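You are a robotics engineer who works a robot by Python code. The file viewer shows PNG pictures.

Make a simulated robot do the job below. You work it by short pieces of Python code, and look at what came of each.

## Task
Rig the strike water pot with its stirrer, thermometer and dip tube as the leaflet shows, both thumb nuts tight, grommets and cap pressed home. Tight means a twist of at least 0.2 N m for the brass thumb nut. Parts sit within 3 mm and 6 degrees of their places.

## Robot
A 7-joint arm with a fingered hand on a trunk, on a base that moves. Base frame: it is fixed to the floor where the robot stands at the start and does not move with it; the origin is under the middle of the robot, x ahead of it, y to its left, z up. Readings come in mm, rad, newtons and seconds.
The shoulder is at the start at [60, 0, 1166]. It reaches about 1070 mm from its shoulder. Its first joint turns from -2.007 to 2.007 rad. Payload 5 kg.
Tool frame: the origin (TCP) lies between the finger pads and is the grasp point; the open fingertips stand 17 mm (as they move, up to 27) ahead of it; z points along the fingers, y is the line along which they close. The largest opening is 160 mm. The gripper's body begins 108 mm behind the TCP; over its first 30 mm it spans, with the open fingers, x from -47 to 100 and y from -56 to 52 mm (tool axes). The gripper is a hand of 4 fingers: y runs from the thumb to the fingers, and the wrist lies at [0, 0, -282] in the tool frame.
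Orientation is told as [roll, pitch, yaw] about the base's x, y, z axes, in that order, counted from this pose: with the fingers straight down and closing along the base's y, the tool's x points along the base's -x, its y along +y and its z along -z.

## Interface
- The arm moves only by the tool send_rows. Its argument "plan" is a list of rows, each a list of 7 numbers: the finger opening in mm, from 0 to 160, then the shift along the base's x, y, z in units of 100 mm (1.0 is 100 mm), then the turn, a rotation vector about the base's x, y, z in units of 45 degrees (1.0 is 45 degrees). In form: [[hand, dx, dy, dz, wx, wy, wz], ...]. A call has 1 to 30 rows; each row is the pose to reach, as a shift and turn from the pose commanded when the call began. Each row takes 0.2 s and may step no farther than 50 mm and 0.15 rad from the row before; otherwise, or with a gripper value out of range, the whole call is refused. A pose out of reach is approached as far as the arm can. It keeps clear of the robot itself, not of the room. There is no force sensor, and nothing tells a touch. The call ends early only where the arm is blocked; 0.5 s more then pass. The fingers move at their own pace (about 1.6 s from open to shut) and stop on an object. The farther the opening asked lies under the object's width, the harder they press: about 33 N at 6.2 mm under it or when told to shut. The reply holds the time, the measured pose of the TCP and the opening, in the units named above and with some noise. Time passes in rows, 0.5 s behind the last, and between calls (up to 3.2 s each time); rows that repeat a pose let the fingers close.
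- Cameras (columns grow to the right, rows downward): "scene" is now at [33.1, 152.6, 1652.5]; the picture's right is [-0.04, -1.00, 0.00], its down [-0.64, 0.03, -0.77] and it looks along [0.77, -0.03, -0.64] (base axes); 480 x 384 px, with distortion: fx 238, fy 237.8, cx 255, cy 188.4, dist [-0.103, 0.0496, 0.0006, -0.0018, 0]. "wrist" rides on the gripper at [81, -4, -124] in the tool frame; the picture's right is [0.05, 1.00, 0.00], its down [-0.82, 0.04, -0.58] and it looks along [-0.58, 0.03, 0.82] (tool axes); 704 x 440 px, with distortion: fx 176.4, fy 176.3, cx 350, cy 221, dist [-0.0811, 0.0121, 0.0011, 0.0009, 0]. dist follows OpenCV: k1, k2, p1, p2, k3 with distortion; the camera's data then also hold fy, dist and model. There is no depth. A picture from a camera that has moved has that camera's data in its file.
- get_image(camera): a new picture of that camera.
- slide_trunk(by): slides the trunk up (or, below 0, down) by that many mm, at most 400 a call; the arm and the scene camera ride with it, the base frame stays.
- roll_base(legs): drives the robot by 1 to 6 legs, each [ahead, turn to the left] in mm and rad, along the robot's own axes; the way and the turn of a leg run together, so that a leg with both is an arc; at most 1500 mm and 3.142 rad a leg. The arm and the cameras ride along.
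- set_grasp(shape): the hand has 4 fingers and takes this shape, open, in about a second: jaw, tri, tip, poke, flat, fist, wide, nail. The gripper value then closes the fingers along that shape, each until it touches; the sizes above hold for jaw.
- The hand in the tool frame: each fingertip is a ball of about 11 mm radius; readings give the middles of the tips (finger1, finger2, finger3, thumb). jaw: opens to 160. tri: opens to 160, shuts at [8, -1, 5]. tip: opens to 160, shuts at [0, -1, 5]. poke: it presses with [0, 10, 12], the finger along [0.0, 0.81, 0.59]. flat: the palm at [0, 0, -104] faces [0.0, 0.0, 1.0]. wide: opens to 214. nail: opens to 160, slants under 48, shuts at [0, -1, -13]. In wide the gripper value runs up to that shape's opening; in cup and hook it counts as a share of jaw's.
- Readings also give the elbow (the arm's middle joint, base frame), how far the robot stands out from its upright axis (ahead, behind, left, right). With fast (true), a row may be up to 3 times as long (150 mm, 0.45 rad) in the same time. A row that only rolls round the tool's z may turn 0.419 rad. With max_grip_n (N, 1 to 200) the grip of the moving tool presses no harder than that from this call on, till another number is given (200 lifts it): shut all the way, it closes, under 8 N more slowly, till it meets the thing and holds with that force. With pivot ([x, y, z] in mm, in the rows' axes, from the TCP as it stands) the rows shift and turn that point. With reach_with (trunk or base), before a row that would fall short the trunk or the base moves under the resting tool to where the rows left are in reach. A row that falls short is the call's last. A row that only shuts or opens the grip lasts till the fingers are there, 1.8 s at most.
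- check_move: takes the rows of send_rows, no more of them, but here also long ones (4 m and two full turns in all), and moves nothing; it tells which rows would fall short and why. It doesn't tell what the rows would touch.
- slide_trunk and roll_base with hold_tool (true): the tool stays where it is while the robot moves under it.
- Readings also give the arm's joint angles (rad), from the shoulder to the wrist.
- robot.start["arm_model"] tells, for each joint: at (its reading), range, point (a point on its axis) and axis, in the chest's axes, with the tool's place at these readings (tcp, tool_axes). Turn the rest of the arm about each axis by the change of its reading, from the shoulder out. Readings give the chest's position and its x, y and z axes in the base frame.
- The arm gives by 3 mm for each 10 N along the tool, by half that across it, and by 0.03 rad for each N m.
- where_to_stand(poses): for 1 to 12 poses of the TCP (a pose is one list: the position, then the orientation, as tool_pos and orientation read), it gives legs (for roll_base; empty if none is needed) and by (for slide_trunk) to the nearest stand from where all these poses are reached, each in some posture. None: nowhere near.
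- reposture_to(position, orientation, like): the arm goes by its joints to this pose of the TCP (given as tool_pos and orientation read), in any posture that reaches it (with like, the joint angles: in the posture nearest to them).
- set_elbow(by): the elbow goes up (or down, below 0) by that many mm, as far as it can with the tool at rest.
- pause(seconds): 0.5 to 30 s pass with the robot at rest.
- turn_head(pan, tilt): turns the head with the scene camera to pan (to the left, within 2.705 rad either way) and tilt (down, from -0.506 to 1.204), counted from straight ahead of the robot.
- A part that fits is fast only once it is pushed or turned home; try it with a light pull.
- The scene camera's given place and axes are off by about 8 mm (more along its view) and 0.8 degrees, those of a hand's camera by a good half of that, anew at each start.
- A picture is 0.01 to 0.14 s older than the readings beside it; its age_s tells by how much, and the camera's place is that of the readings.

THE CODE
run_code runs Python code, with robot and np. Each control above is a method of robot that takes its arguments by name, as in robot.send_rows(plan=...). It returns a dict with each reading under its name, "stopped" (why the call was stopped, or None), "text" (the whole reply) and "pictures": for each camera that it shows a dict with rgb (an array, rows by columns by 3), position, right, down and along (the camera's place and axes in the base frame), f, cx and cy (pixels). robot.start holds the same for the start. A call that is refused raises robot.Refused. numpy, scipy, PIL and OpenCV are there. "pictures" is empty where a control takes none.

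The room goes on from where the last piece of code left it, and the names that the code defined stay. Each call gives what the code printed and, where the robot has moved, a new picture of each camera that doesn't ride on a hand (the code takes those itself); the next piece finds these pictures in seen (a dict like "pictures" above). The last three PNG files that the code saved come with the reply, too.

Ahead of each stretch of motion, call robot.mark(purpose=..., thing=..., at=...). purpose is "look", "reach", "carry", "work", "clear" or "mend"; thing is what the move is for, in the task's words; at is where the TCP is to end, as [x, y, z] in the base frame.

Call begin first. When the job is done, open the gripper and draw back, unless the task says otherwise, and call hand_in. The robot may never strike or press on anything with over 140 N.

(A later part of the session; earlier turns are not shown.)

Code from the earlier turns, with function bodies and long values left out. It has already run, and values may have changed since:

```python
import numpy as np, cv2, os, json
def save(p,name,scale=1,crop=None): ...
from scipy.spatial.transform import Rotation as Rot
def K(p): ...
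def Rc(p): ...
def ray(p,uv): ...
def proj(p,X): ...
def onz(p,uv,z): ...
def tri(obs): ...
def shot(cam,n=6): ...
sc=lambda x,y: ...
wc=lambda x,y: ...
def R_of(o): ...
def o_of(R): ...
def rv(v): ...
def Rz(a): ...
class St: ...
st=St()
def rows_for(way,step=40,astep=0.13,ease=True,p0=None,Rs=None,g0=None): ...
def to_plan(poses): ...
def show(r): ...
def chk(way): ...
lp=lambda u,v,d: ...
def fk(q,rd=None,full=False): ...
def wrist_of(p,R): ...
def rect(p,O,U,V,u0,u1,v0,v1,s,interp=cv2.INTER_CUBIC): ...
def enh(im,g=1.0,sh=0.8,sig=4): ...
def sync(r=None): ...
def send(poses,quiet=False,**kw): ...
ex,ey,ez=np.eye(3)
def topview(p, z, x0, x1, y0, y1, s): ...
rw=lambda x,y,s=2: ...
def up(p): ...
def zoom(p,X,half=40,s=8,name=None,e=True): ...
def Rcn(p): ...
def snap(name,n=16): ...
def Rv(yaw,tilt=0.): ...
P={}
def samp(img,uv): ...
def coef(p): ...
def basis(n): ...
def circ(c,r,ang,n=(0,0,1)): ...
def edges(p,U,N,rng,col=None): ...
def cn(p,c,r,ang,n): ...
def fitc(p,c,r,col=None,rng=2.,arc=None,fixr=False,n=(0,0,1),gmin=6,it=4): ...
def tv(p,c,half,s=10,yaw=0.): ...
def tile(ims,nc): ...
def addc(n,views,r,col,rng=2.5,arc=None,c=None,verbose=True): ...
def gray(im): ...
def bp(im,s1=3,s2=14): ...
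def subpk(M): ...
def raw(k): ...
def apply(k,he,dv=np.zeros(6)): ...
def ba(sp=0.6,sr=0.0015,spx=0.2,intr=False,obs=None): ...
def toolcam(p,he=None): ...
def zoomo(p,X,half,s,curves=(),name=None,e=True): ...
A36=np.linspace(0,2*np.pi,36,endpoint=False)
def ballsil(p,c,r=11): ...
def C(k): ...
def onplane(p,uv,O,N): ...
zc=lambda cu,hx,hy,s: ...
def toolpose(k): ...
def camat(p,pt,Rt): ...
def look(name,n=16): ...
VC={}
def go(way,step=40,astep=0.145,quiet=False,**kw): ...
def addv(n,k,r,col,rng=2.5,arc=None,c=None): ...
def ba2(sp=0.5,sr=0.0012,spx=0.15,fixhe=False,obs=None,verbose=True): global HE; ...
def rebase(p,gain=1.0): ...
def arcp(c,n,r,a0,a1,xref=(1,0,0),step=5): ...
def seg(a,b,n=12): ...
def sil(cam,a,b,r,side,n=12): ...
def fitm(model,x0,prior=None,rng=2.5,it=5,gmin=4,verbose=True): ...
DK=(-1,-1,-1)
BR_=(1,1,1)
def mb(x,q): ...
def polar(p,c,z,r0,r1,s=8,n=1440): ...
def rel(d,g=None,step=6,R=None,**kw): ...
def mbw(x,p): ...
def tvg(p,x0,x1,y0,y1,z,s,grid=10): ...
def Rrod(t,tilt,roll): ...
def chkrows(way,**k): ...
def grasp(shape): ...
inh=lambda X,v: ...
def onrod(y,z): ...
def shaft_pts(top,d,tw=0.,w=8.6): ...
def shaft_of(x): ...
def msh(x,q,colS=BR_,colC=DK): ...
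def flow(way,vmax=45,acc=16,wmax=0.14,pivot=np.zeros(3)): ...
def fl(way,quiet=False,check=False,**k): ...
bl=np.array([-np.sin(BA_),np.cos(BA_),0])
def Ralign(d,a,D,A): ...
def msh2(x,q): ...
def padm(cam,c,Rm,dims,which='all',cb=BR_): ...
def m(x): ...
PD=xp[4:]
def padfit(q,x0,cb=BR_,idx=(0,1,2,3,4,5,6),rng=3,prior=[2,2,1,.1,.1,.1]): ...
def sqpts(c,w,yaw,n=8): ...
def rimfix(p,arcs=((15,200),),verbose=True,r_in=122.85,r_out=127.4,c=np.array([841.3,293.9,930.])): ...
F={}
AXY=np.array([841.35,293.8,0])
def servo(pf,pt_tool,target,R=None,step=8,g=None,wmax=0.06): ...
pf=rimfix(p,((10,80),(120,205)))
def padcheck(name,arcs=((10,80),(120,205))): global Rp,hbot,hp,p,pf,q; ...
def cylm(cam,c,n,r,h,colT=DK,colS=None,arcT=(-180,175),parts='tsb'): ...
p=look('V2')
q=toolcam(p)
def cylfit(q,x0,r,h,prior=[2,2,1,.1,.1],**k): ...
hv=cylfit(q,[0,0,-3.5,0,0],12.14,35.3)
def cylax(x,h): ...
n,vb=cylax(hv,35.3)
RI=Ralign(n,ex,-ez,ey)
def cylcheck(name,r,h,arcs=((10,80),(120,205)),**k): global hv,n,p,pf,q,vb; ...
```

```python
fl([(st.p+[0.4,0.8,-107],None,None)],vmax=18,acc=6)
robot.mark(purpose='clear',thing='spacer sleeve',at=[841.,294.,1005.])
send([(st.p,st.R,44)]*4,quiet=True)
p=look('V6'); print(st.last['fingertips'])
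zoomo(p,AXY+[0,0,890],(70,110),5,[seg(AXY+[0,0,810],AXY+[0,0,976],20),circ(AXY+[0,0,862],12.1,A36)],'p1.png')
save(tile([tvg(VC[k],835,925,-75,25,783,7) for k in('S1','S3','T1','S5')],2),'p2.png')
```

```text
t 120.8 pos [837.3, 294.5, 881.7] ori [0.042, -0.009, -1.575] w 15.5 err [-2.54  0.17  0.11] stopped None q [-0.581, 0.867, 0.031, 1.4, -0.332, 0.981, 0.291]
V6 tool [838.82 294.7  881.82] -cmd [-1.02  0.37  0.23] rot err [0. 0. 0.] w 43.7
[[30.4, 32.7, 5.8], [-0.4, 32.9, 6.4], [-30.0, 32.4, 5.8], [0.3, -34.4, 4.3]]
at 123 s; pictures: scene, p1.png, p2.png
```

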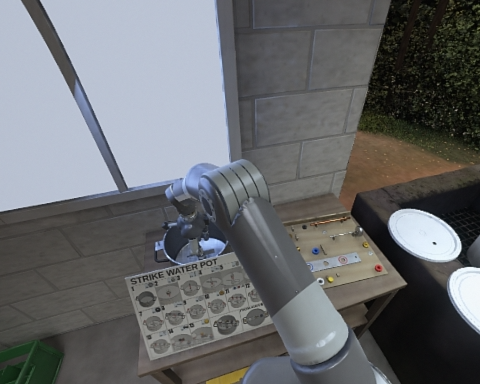

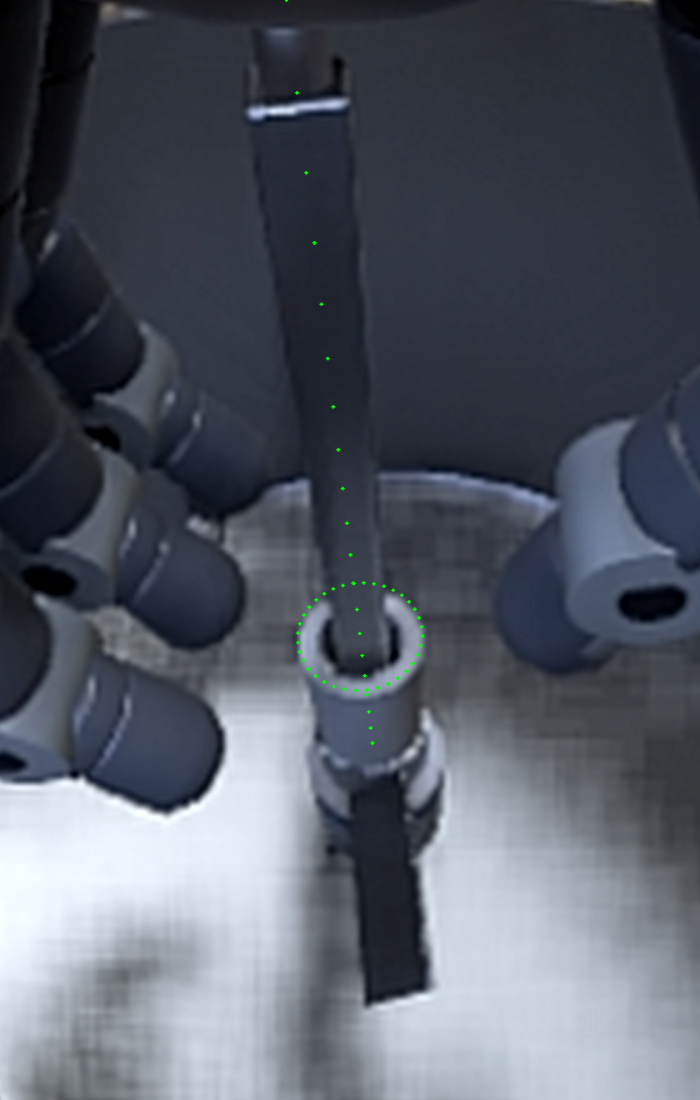

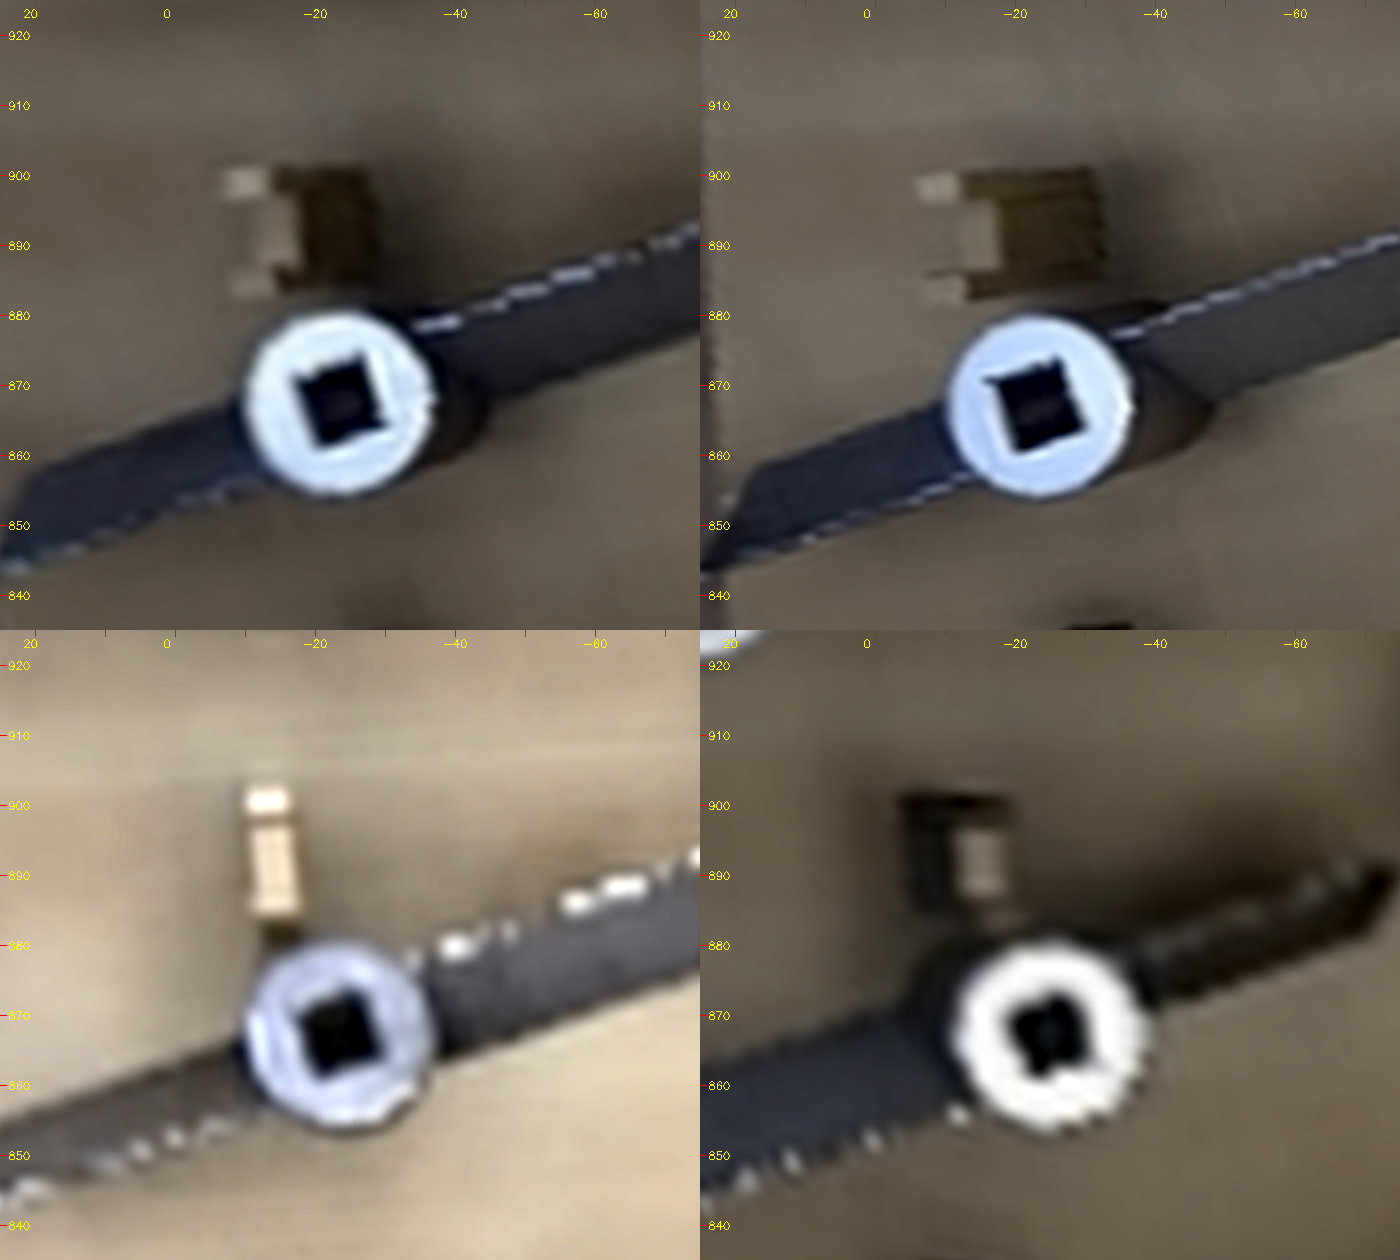

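```python
RP1=Rv(np.radians(-107)); RP1=RP1@rv([0.03,0,0]) if (RP1@rv([0.03,0,0]))[2,1]>0 else RP1@rv([-0.03,0,0]); print(RP1)
gP=np.r_[P['pad1'][:2],781.]-RP1@np.array([0,-1.5,5])
fl([(st.p+[0,0,125],None,44)],quiet=True)
robot.mark(purpose='reach',thing='upper paddle',at=list(map(float,gP)))
grasp('tip')
fl([((860,170,1012),Rv(-1.7),32),((868,10,950),RP1,32),((869,-20,870),RP1,32),(gP+[0,0,26],RP1,32)],vmax=36,check=True)
p=look('Q1'); print(st.last['fingertips'])
xp=fitm(lambda x:[f for i,f in enumerate(padm(p,np.r_[x[:2],782.5],Rv(x[2]),PD)) if i in(0,1,2,3,5,6)],[*P['pad1'][:2],np.radians(-71.5)],[3,3,.1]); print(np.degrees(xp[2]))
zoomo(p,P['pad1'],(65,60),8,fitm.X,'p1.png');
```

```text
[[ 0.29  0.96  0.03]
 [ 0.96 -0.29 -0.01]
 [ 0.    0.03 -1.  ]]
125.1 tip 159.7 [[30.3, 121.6, -10.4], [0.4, 90.2, 7.3], [-30.6, 121.2, -10.6], [0.4, -88.9, 6.2]]
t 128.4 pos [866.6, -24.9, 813.2] ori [0.028, -0.006, -1.862] w 31.9 err [-2.11 -1.1   1.16] stopped None q [-0.122, 0.89, -0.049, 1.58, -0.152, 0.75, 0.058]
Q1 tool [867.14 -25.35 813.1 ] -cmd [-1.56 -1.56  1.05] rot err [-0.    0.    0.01] w 31.9
[[29.8, 124.0, -14.5], [0.4, 25.4, 5.9], [-30.3, 122.8, -13.0], [-0.2, -28.9, 3.7]]
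x [867.155, -23.794, -1.272] sd [0.06, 0.07, 0.0]
  res ['-0.21/0.20(45/45)', '-0.14/0.25(9/10)', '-0.27/0.46(7/10)', '0.00/0.00(0/5)', '0.09/0.29(6/10)', '0.80/0.06(5/5)']
-72.9073708628801
at 128 s; pictures: scene, p1.png
```

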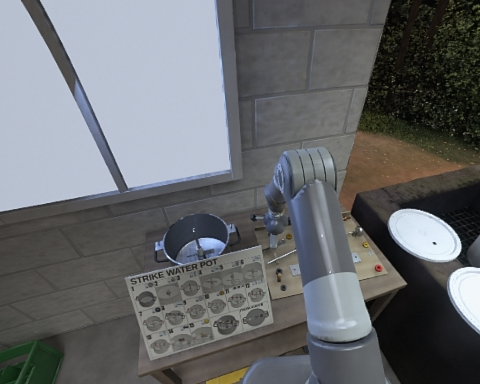

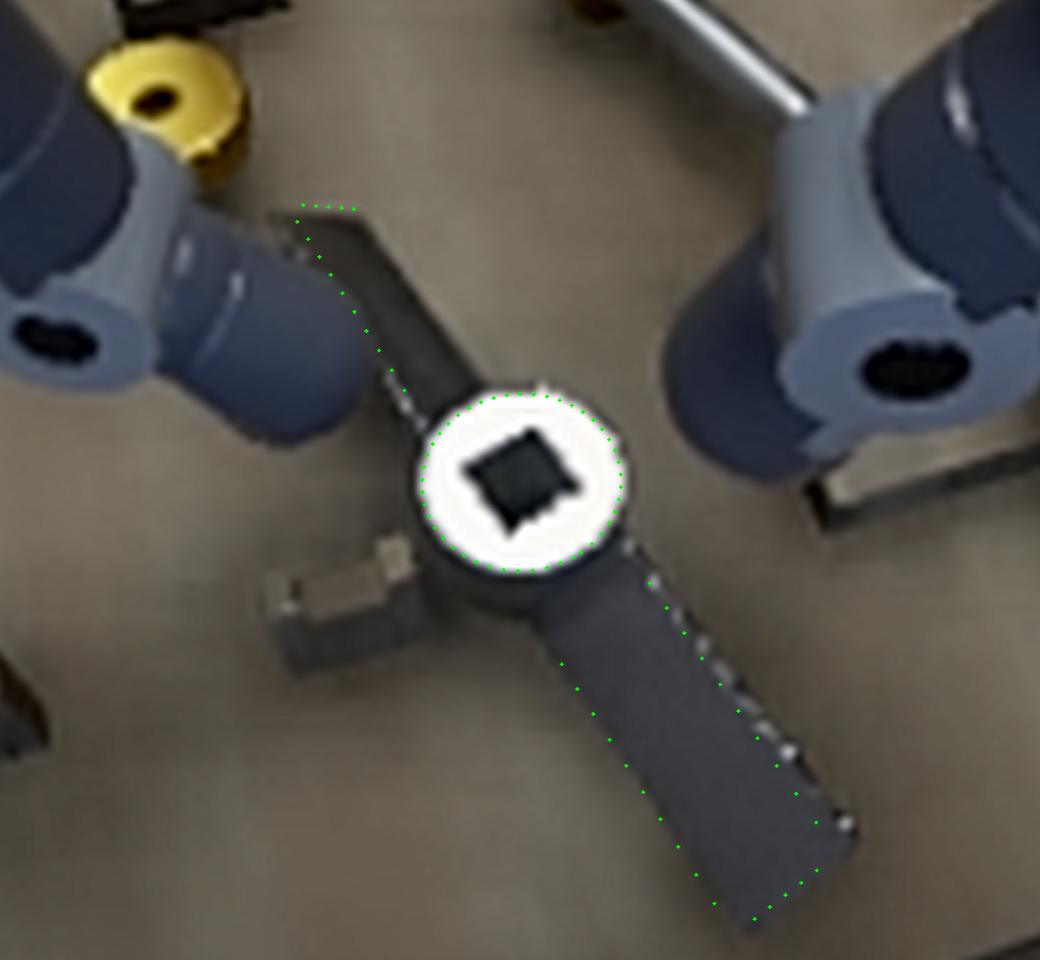

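```python
rebase(p,0.8)
gP=np.r_[xp[:2],780.6]-RP1@np.array([0,-1.6,5]); print(gP)
go([(gP+[0,0,7],RP1,32,10),(gP,RP1,32,3.5)]); print(st.last['fingertips'])
send([(gP,RP1,0)]*5,max_grip_n=12); print(st.last['fingertips'])
p0_=look('Q2')
go([(gP+[-1,0,18],RP1,0,6)]); print(st.last['fingertips'])
p=look('Q3'); q=toolcam(p)
save(tile([zoomo(toolcam(p0_),[10,-3,4],(55,60),7),zoomo(q,[10,-3,4],(55,60),7)],2),'p1.png')
```

```text
[868.54 -24.22 785.65]
t 129.7 pos [868.1, -21.4, 787.2] ori [0.027, -0.003, -1.863] w 32.0 err [-0.44  2.82  1.55] stopped None q [-0.126, 0.942, -0.045, 1.559, -0.141, 0.717, 0.072]
[[30.1, 124.4, -15.4], [0.3, 27.3, 5.3], [-30.3, 122.8, -13.0], [-0.2, -28.9, 3.7]]
t 131.6 pos [871.5, -22.1, 789.0] ori [0.052, -0.001, -1.866] w 20.1 err [2.96 2.12 3.35] stopped None q [-0.127, 0.934, -0.047, 1.576, -0.131, 0.677, 0.087]
[[29.4, 113.9, -6.3], [-0.2, 19.8, 5.4], [-29.8, 111.3, -4.0], [-1.0, -22.0, 4.3]]
Q2 tool [871.44 -22.92 788.81] -cmd [2.9  1.3  3.16] rot err [-0.01 -0.02  0.  ] w 20.1
t 132.9 pos [867.2, -22.7, 803.9] ori [0.031, 0.002, -1.865] w 20.1 err [-0.34  1.52  0.25] stopped None q [-0.12, 0.908, -0.044, 1.578, -0.141, 0.73, 0.065]
[[30.0, 98.0, 2.9], [-0.2, 19.8, 5.4], [-29.7, 95.6, 3.6], [-1.0, -22.0, 4.3]]
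Q3 tool [867.28 -22.86 803.08] -cmd [-0.26  1.35 -0.57] rot err [ 0. -0.  0.] w 20.1
at 133 s; pictures: scene, p1.png
```

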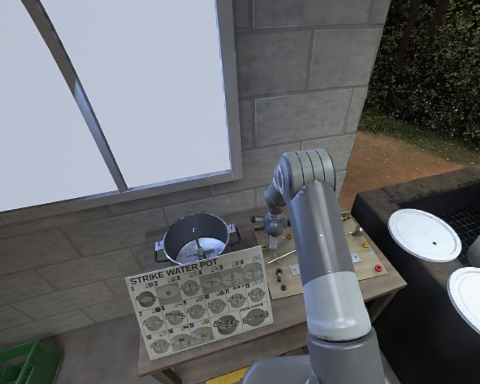

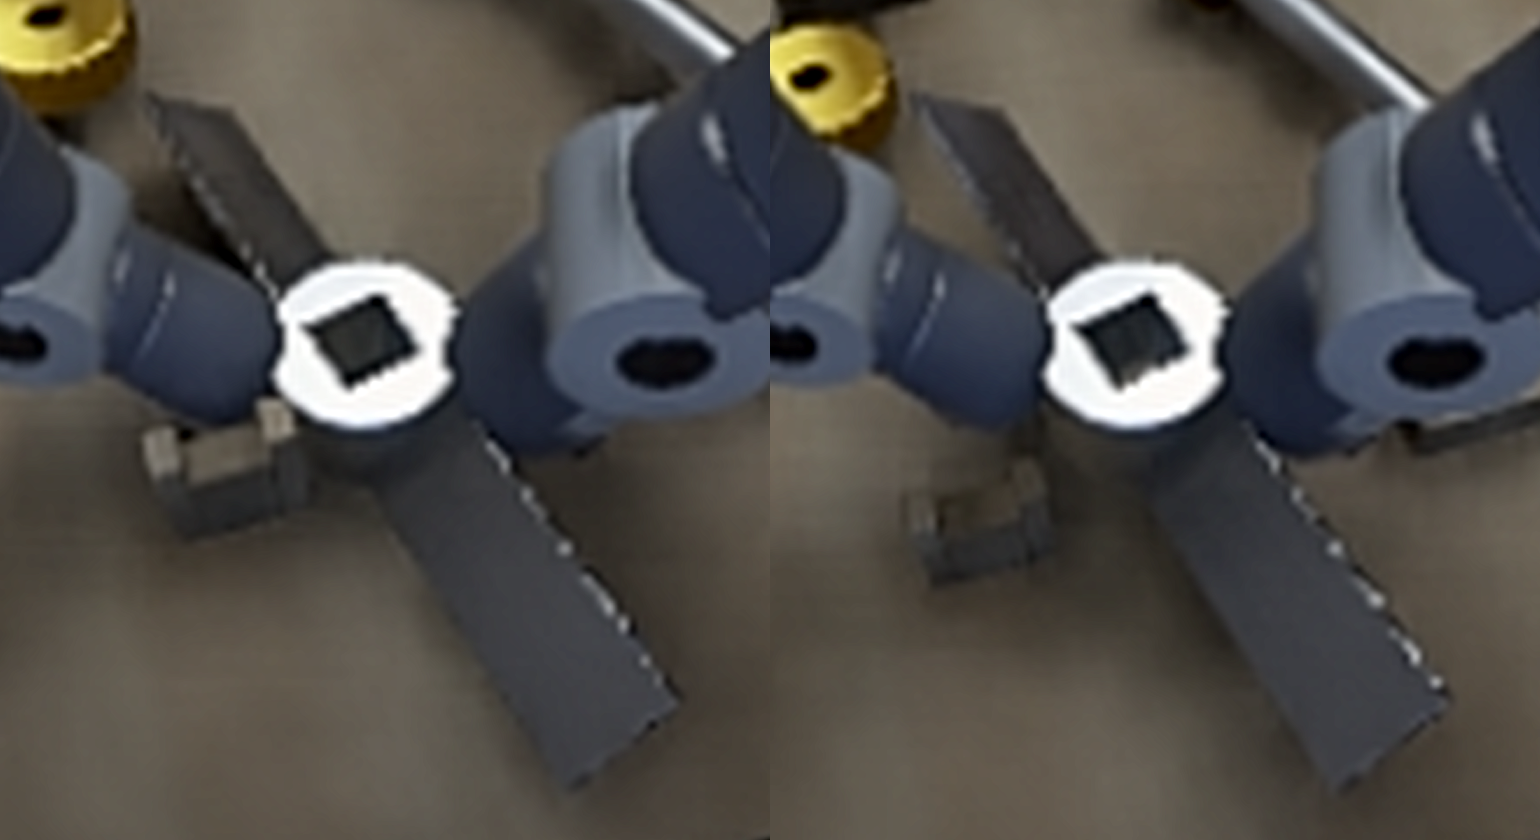

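```python
def padm2(cam,c,Rm,dims,blades=(1,-1),hub=True,x0=20):
    r,L,b,t,ph=dims; W=lambda *v:c+Rm@np.array(v,float); out=[(cam,arcp(c,Rm[:,2],r,0,355,Rm[:,0],8),DK,c)]
    if hub:
        cl=Rm.T@(cam['position']-c); az=np.degrees(np.arctan2(cl[1],cl[0]))
    for s in blades:
        e1=np.array([0,s*np.cos(ph),np.sin(ph)]); e2=np.array([0,-s*np.sin(ph),np.cos(ph)]); cs=[np.array([0,0,8.])+e1*b*i+e2*t*j for i in(1,-1) for j in(1,-1)]
        cl=Rm.T@(cam['position']-c); an=[np.arctan2(k[1]-cl[1],k[2]-cl[2]) for k in cs]; mid=W(s*35,0,8)
        for k in (cs[int(np.argmin(an))],cs[int(np.argmax(an))]): out.append((cam,seg(W(s*x0,k[1],k[2]),W(s*(L-4),k[1],k[2]),10),None,mid))
        j=-1 if abs(cl[0])<L or s*cl[0]<0 else 1
        a_,b_=[np.array([s*L,0,8.])+e1*b*i*.6+e2*t*j for i in(1,-1)]; out.append((cam,seg(W(*a_),W(*b_),6),None,mid))
    return out
def m(x):
    o=[]
    for i,k in enumerate(('Q1','S3','P1')):
        c=np.r_[x[5+3*i:7+3*i],782.8]; o+=padm2(VC[k],c,Rv(x[7+3*i]),x[:5],x0=22 if k!='Q1' else 30)
    return o
x=fitm(m,[12.7,58,8,1,0.66,867.2,-23.8,np.radians(-72),867.4,-23.3,np.radians(-72),874.7,-195.5,np.radians(-102.3)],[1,2,2,.5,.2]+[2,2,.05]*3,rng=2); PD2=x[:5]; yaw1=x[7]
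a=zoomo(VC['Q1'],P['pad1'],(55,60),7,fitm.X[:7])
def padfit(q,x0,blades=(1,-1),rng=2.5,prior=[2,2,.8,.1,.1,.1]):
    return fitm(lambda x:padm2(q,x[:3],rv(x[3:6]),PD2,blades,x0=26),x0,prior,rng=rng,it=6)
Rin=VC['Q2']['tR'].T@Rv(yaw1); x0=np.r_[inh([867.2,-23.8,782.8],VC['Q2']),Rot.from_matrix(Rin).as_rotvec()]; print(x0)
x0[:2]=onplane(q,proj(q,[10,-3,4])+np.array([(385-366)/7,(420-346)/7]),[0,0,x0[2]],ez)[:2]; print(x0)
hp=padfit(q,x0)
save(tile([a,zoomo(q,[10,-3,4],(55,60),7,fitm.X)],2),'p1.png')
```

```text
x [12.734, 58.01, 8.647, -0.0, 0.717, 867.104, -23.798, -1.254, 866.854, -23.251, -1.252, 874.705, -195.289, -1.794] sd [0.03, 0.12, 0.13, 0.13, 0.02, 0.05, 0.06, 0.0, 0.04, 0.06, 0.0, 0.04, 0.06, 0.0]
  res ['-0.08/0.18(45/45)', '-0.32/0.56(9/10)', '-0.11/0.39(10/10)', '-0.31/0.25(5/6)', '0.01/0.11(10/10)', '-0.22/0.39(5/10)', '-0.32/0.15(6/6)', '0.00/0.15(45/45)', '0.13/0.39(6/10)', '0.03/0.31(8/10)', '0.15/0.19(6/6)', '-0.11/0.29(10/10)', '0.16/0.22(7/10)', '0.39/0.47(6/6)', '0.07/0.16(45/45)', '0.14/0.44(9/10)', '-0.15/0.29(10/10)', '-0.03/0.00(1/6)', '0.16/0.15(10/10)', '0.24/0.34(9/10)', '0.05/0.12(6/6)']
[-2.08 -4.11  5.8   0.05  0.02 -0.61]
[-1.81  0.08  5.8   0.05  0.02 -0.61]
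x [-2.465, 0.296, 5.374, 0.039, 0.003, -0.565] sd [0.13, 0.06, 0.23, 0.01, 0.0, 0.0]
  res ['0.03/0.23(37/45)', '-0.32/0.42(7/10)', '-0.21/0.23(10/10)', '0.06/0.26(6/6)', '-0.06/0.13(10/10)', '-0.09/0.28(9/10)', '-0.04/0.14(6/6)']
at 133 s; pictures: p1.png
```

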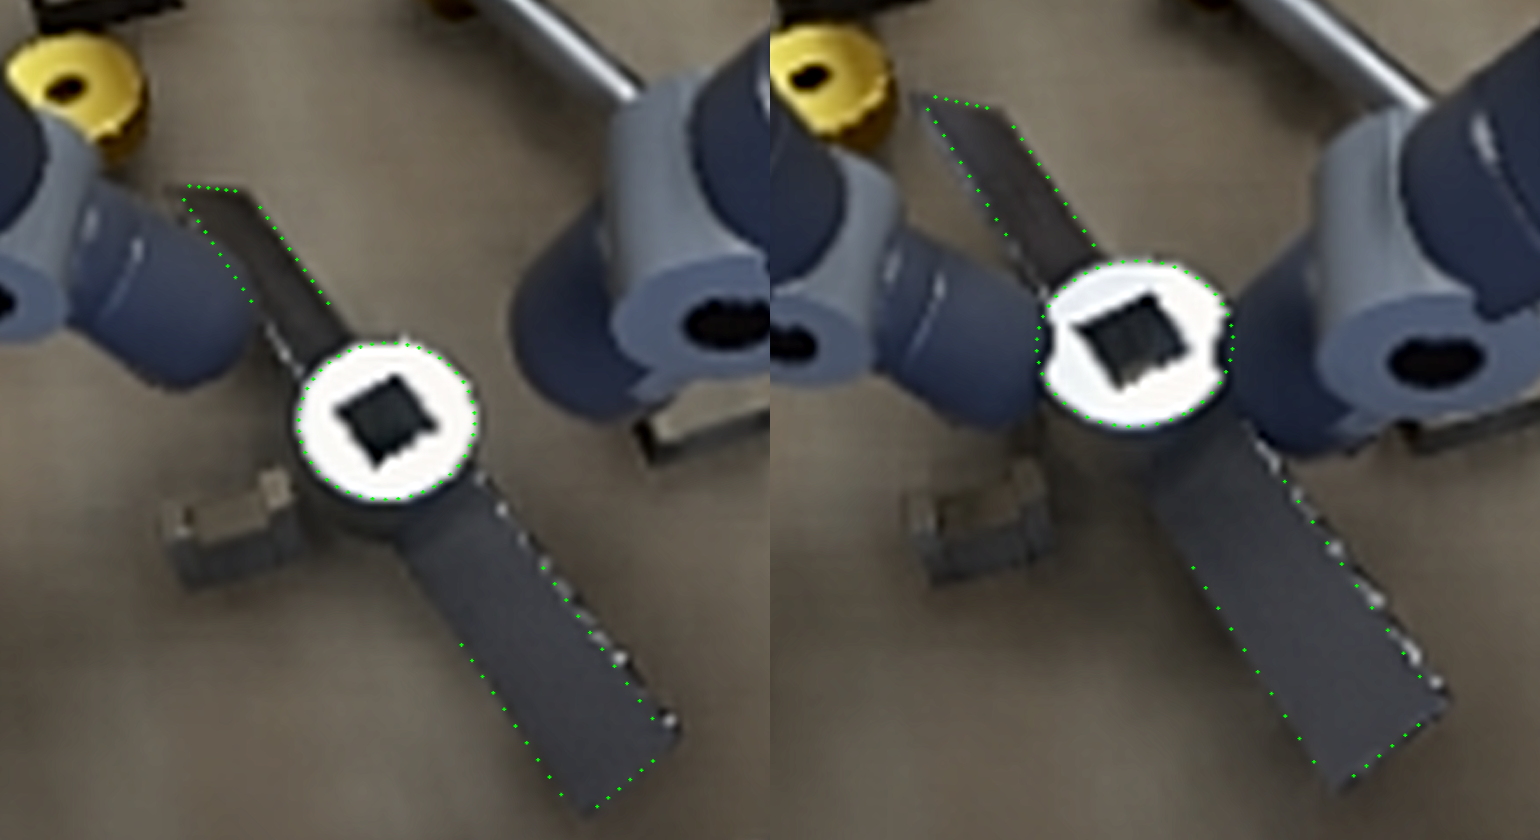

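```python
x=fitm(lambda x:padm2(VC['V6'],np.r_[x[:2],826.3],Rv(x[2]),PD2,(1,),x0=34)[1:],[841.3,294,np.radians(-79)],[.7,.7,.1]); yawL=x[2]; print('lower paddle yaw',np.degrees(yawL)+90)
robot.mark(purpose='carry',thing='upper paddle',at=[841.,294.,884.])
Rp=rv(hp[3:]); bdir=Rv(yawL)[:,0]; RI=Ralign(Rp[:,2],Rp[:,0],-ez,bdir); hbot=hp[:3]+Rp[:,2]*16
fl([((864,-20,860),None,None),((862,50,970),RI,None),((850,180,995),RI,None),(AXY-bl*30+[0,0,990],RI,None),(AXY+[0,0,981],RI,None)],pivot=hbot,vmax=38,acc=10,check=True)
def padcheck(name,arcs=((30,80),(120,195))):
    global hp,hbot,p,q,pf,Rp
    p=look(name); q=toolcam(p); pf=rimfix(p,arcs,verbose=False)
    hp=padfit(q,hp,(1,),rng=2.,prior=[2,2,.4,.03,.03,.1]); Rp=rv(hp[3:]); hbot=hp[:3]+Rp[:,2]*16
    print('hole bottom',pf['tp']+pf['tR']@hbot,'axis',pf['tR']@Rp[:,2],'yaw',np.degrees(np.arctan2(*(pf['tR']@Rp[:,0])[[1,0]]))-90)
    save(zoomo(q,[10,-3,4],(50,50),9,fitm.X+[(inh(seg(AXY+[0,0,870],AXY+[0,0,976],12),pf),(255,0,0))]),'p1.png')
padcheck('Q4'); print(st.last['fingertips']); save(up(p),'p2.png',2)
```

```text
x [841.176, 294.944, -1.42] sd [0.45, 0.11, 0.01]
  res ['-0.46/0.20(10/10)', '-0.40/0.15(10/10)', '-0.02/0.06(6/6)']
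lower paddle yaw 8.625725671648965
t 136.4 pos [842.1, 298.1, 1001.2] ori [0.037, 0.006, -1.981] w 20.0 err [ 0.23  1.88 -1.18] stopped None q [-0.642, 0.728, -0.066, 1.318, -0.326, 1.255, 0.548]
Q4 tool [ 842.81  297.27 1001.41] -cmd [ 0.94  1.05 -0.97] rot err [-0.  0.  0.] w 20.0
x [-1.688, 0.33, 4.19, 0.015, 0.029, -0.57] sd [0.12, 0.08, 0.21, 0.01, 0.01, 0.0]
  res ['-0.05/0.32(36/45)', '-0.29/0.23(10/10)', '-0.53/0.33(9/10)', '-0.06/0.17(6/6)']
hole bottom [843.5  295.37 980.43] axis [ 0.03  0.02 -1.  ] yaw 9.152668129343908
[[29.8, 95.7, 4.8], [-0.2, 19.8, 5.4], [-29.9, 95.6, 3.7], [-1.0, -22.0, 4.3]]
at 136 s; pictures: scene, p1.png, p2.png
```

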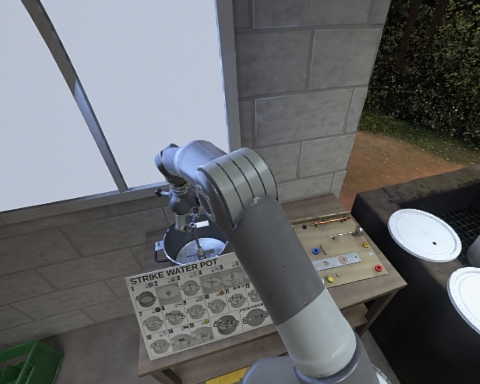

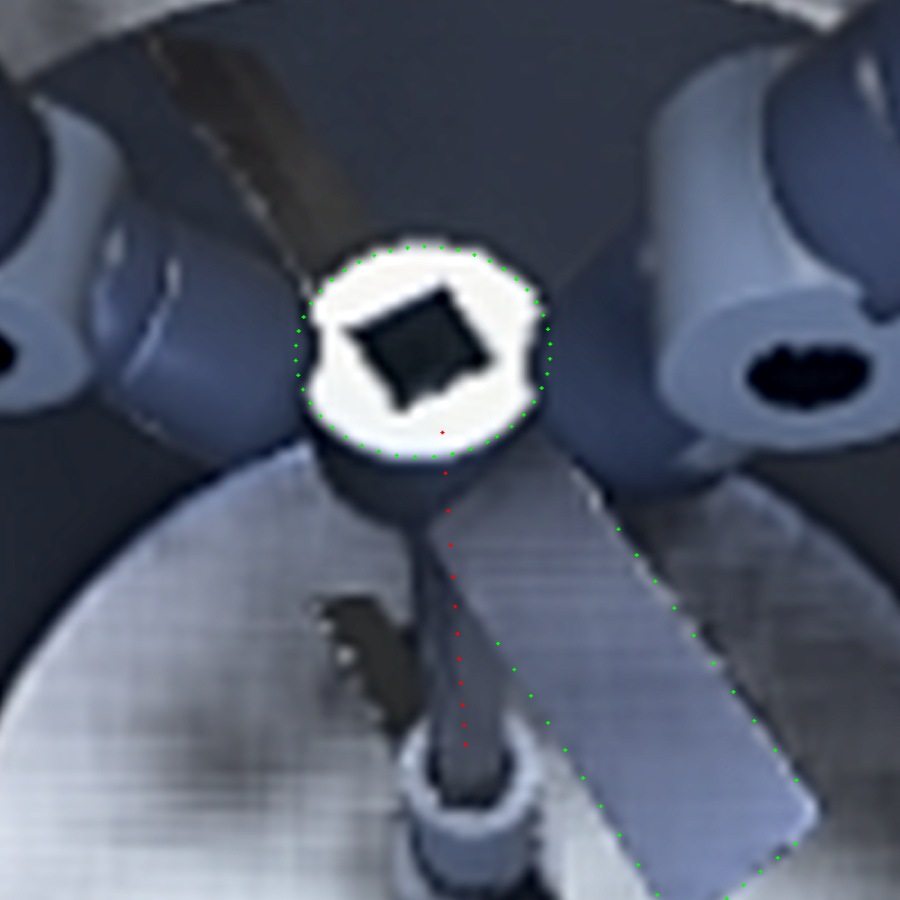

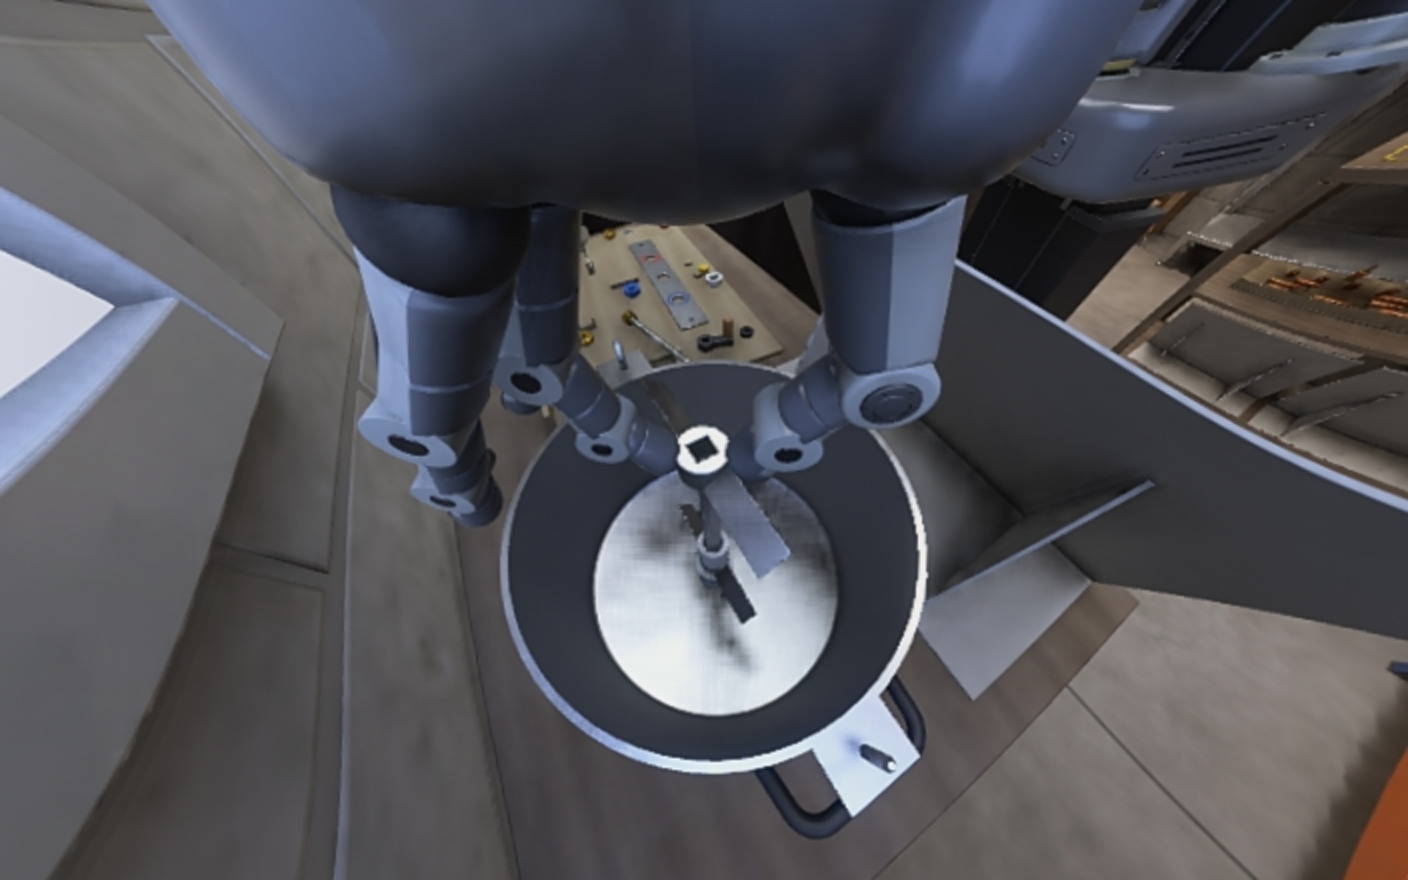

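```python
def padfit(q,x0,blades=(1,-1),rng=2.5,prior=[2,2,.8,.1,.1,.1]):
    def m(x):
        Rm=rv(x[3:6]); cb=x[:3]+Rm[:,2]*15.7
        return padm2(q,x[:3],Rm,PD2,blades,x0=26)+[(q,arcp(cb,Rm[:,2],12.9,10,70,ex,6),BR_,cb)]
    return fitm(m,x0,prior,rng=rng,it=6)
hp=padfit(q,[-2.1,0.3,4.8,0.027,0.016,-0.568],(1,-1),2,[2,2,.4,.03,.03,.1]); Rp=rv(hp[3:]); hbot=hp[:3]+Rp[:,2]*16; print(pf['tp']+pf['tR']@hbot)
servo(pf,hbot,AXY+[0,0,970],Ralign(Rp[:,2],Rp[:,0],-ez,Rv(yawL+0.015)[:,0]),step=3.5)
padcheck('Q5')
```

```text
x [-1.717, 0.113, 4.083, 0.028, 0.02, -0.554] sd [0.11, 0.07, 0.2, 0.01, 0.0, 0.0]
  res ['-0.01/0.29(35/45)', '-0.66/0.24(8/10)', '-0.20/0.28(9/10)', '-0.00/0.40(6/6)', '-0.05/0.25(6/10)', '0.25/0.43(9/10)', '-0.15/0.28(6/6)', '-0.10/0.08(11/11)']
[843.07 295.32 980.52]
t 137.5 pos [841.0, 297.6, 991.7] ori [0.033, -0.012, -1.964] w 20.0 err [ 0.64  2.6  -0.13] stopped None q [-0.646, 0.747, -0.066, 1.312, -0.337, 1.262, 0.536]
Q5 tool [840.91 296.87 991.64] -cmd [ 0.55  1.87 -0.19] rot err [-0. -0. -0.] w 20.0
x [-1.576, 0.332, 3.902, 0.033, 0.033, -0.562] sd [0.12, 0.07, 0.21, 0.01, 0.01, 0.0]
  res ['-0.03/0.31(36/45)', '-0.36/0.35(10/10)', '-0.40/0.44(10/10)', '0.03/0.31(6/6)', '0.08/0.09(10/11)']
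hole bottom [841.18 294.61 970.67] axis [-0.    0.01 -1.  ] yaw 9.688257309942216
at 138 s; pictures: scene, p1.png
```

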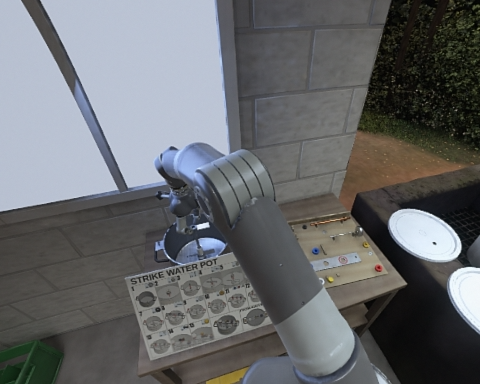

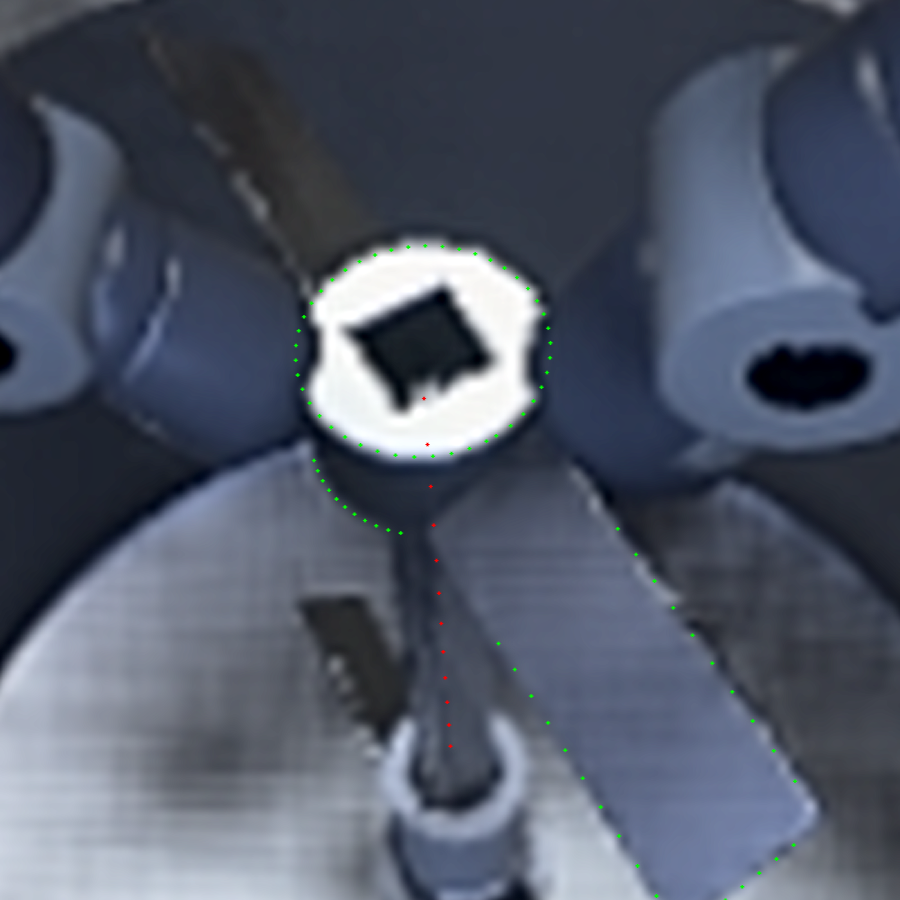

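```python
rel([0.1,-0.3,-10],step=2.5); padcheck('Q6'); print(st.last['fingertips'])
```

```text
t 138.9 pos [840.6, 297.6, 980.4] ori [0.033, -0.012, -1.964] w 20.0 err [ 0.14  2.9  -1.43] stopped None q [-0.644, 0.757, -0.065, 1.321, -0.328, 1.237, 0.545]
Q6 tool [840.95 296.52 980.59] -cmd [ 0.49  1.82 -1.23] rot err [-0. -0. -0.] w 20.0
x [-1.578, 0.356, 3.879, 0.038, 0.037, -0.56] sd [0.12, 0.07, 0.21, 0.01, 0.01, 0.0]
  res ['-0.05/0.27(35/45)', '-0.34/0.20(10/10)', '-0.38/0.19(9/10)', '0.12/0.35(6/6)', '0.08/0.09(10/11)']
hole bottom [841.02 294.6  960.26] axis [-0.01  0.02 -1.  ] yaw 9.58083409925105
[[29.8, 95.7, 4.8], [-0.2, 19.8, 5.4], [-29.9, 95.6, 3.7], [-1.0, -22.0, 4.3]]
at 139 s; pictures: scene, p1.png
```

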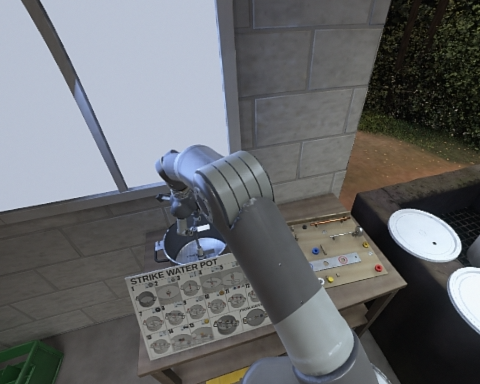

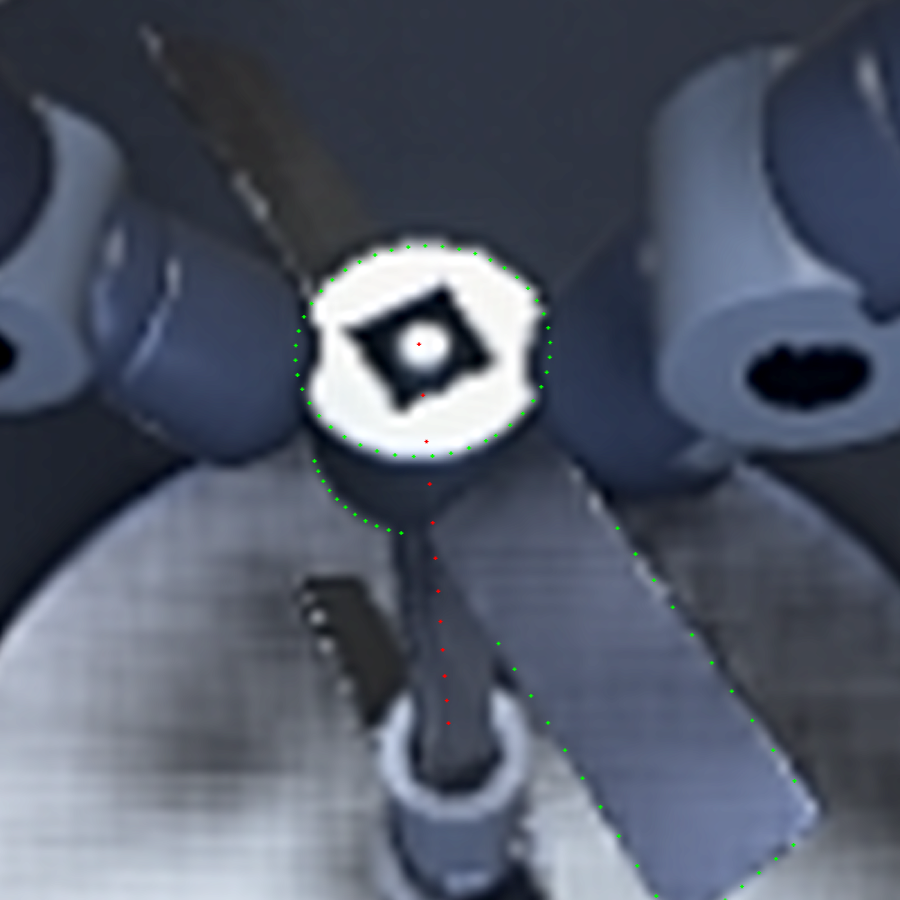

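```python
fl([(st.p+[0.8,0.3,-96],None,None)],vmax=16,acc=6); print(st.last['fingertips'])
p=look('Q7'); a=zoomo(p,AXY+[0,0,895],(70,100),4.5,[seg(AXY+[0,0,810],AXY+[0,0,976],20),circ(AXY+[0,0,877.5],12.7,A36)])
robot.mark(purpose='clear',thing='upper paddle',at=[841.,294.,1005.])
grasp('jaw')
p=look('Q8'); b=zoomo(p,AXY+[0,0,895],(70,100),4.5,[seg(AXY+[0,0,810],AXY+[0,0,976],20),circ(AXY+[0,0,877.5],12.7,A36)])
save(tile([a,b],2),'p1.png')
```

```text
t 140.9 pos [842.2, 298.5, 885.7] ori [0.033, -0.012, -1.964] w 20.0 err [ 0.94  3.5  -0.13] stopped None q [-0.639, 0.888, -0.054, 1.347, -0.269, 1.045, 0.611]
[[29.8, 95.7, 4.8], [-0.2, 19.8, 5.4], [-29.9, 95.6, 3.7], [-1.0, -22.0, 4.3]]
Q7 tool [842.46 297.8  885.25] -cmd [ 1.2   2.8  -0.57] rot err [-0. -0. -0.] w 20.0
141.8 jaw 159.6 [[29.7, 90.6, 5.8], [0.1, 82.0, 9.6], [-30.2, 90.3, 5.6], [0.8, -87.9, 6.0]]
Q8 tool [842.12 297.59 885.38] -cmd [ 0.86  2.59 -0.45] rot err [-0. -0. -0.] w 159.6
at 142 s; pictures: scene, p1.png
```

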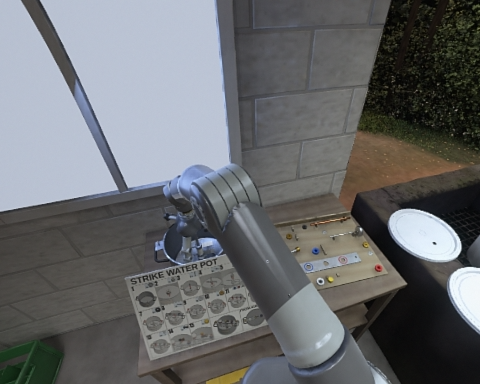

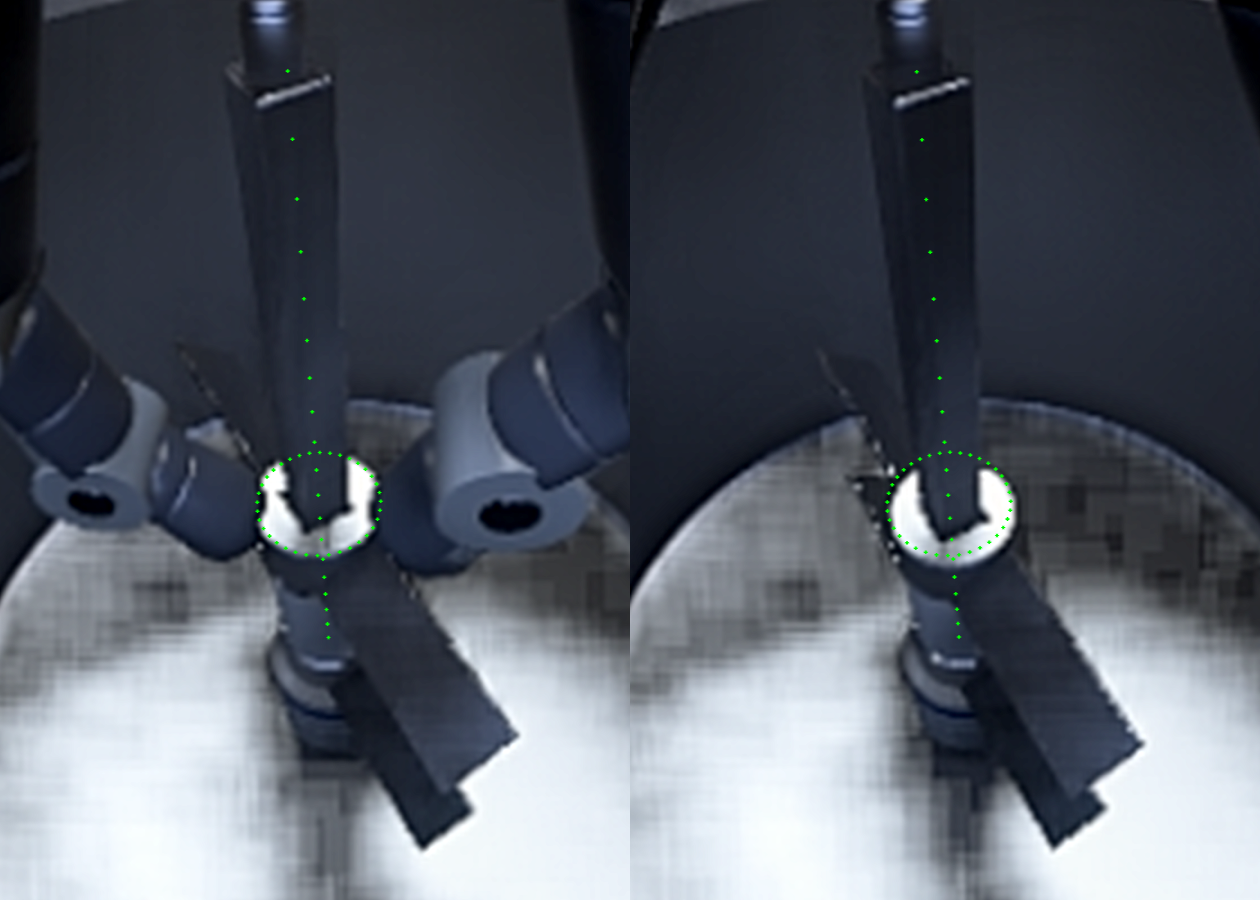

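```python
save(tile([tvg(VC[k],640,760,-70,60,775,5.5) for k in('S1','T3','S5','Q1')],2),'p1.png')
for k in ('S1','S2','T1','T2'):
    x=fitm(lambda x:[(VC[k],arcp(np.r_[x[:2],775],-ez,x[2],90,270,VC[k]['position']-[953,-191,775],6),BR_,np.r_[x[:2],775])],[953,-191,10],[5,5,.5],rng=3)
SL=np.array([817.7,431.3,930.]); SR=np.array([864.5,156.,930.])
def studc(S,h=25.5): return [circ(S,3,A36[::3]),circ(S+[0,0,h],1.7,A36[::6])]
save(tile([zoomo(v,SL+[0,0,12],(22,22),12,studc(SL)) for v in (F['P4'],F['B7'],rimfix(VC['Q4'],((30,80),(120,195)),False))]+[zoomo(v,SR+[0,0,12],(22,22),12,studc(SR)) for v in (VC['T1'],rimfix(VC['Q4'],((30,80),(120,195)),False),VC['S5'])],3),'p2.png')
```

```text
x [955.787, -191.445, 10.886] sd [0.2, 0.09, 0.14]
  res ['0.00/0.13(31/31)']
x [949.099, -190.806, 10.097] sd [0.22, 0.14, 0.14]
  res ['0.03/0.50(18/31)']
x [956.313, -192.465, 10.666] sd [0.22, 0.22, 0.18]
  res ['0.00/0.06(31/31)']
x [956.12, -191.519, 10.784] sd [0.24, 0.16, 0.17]
  res ['0.01/0.09(31/31)']
at 142 s; pictures: p1.png, p2.png
```

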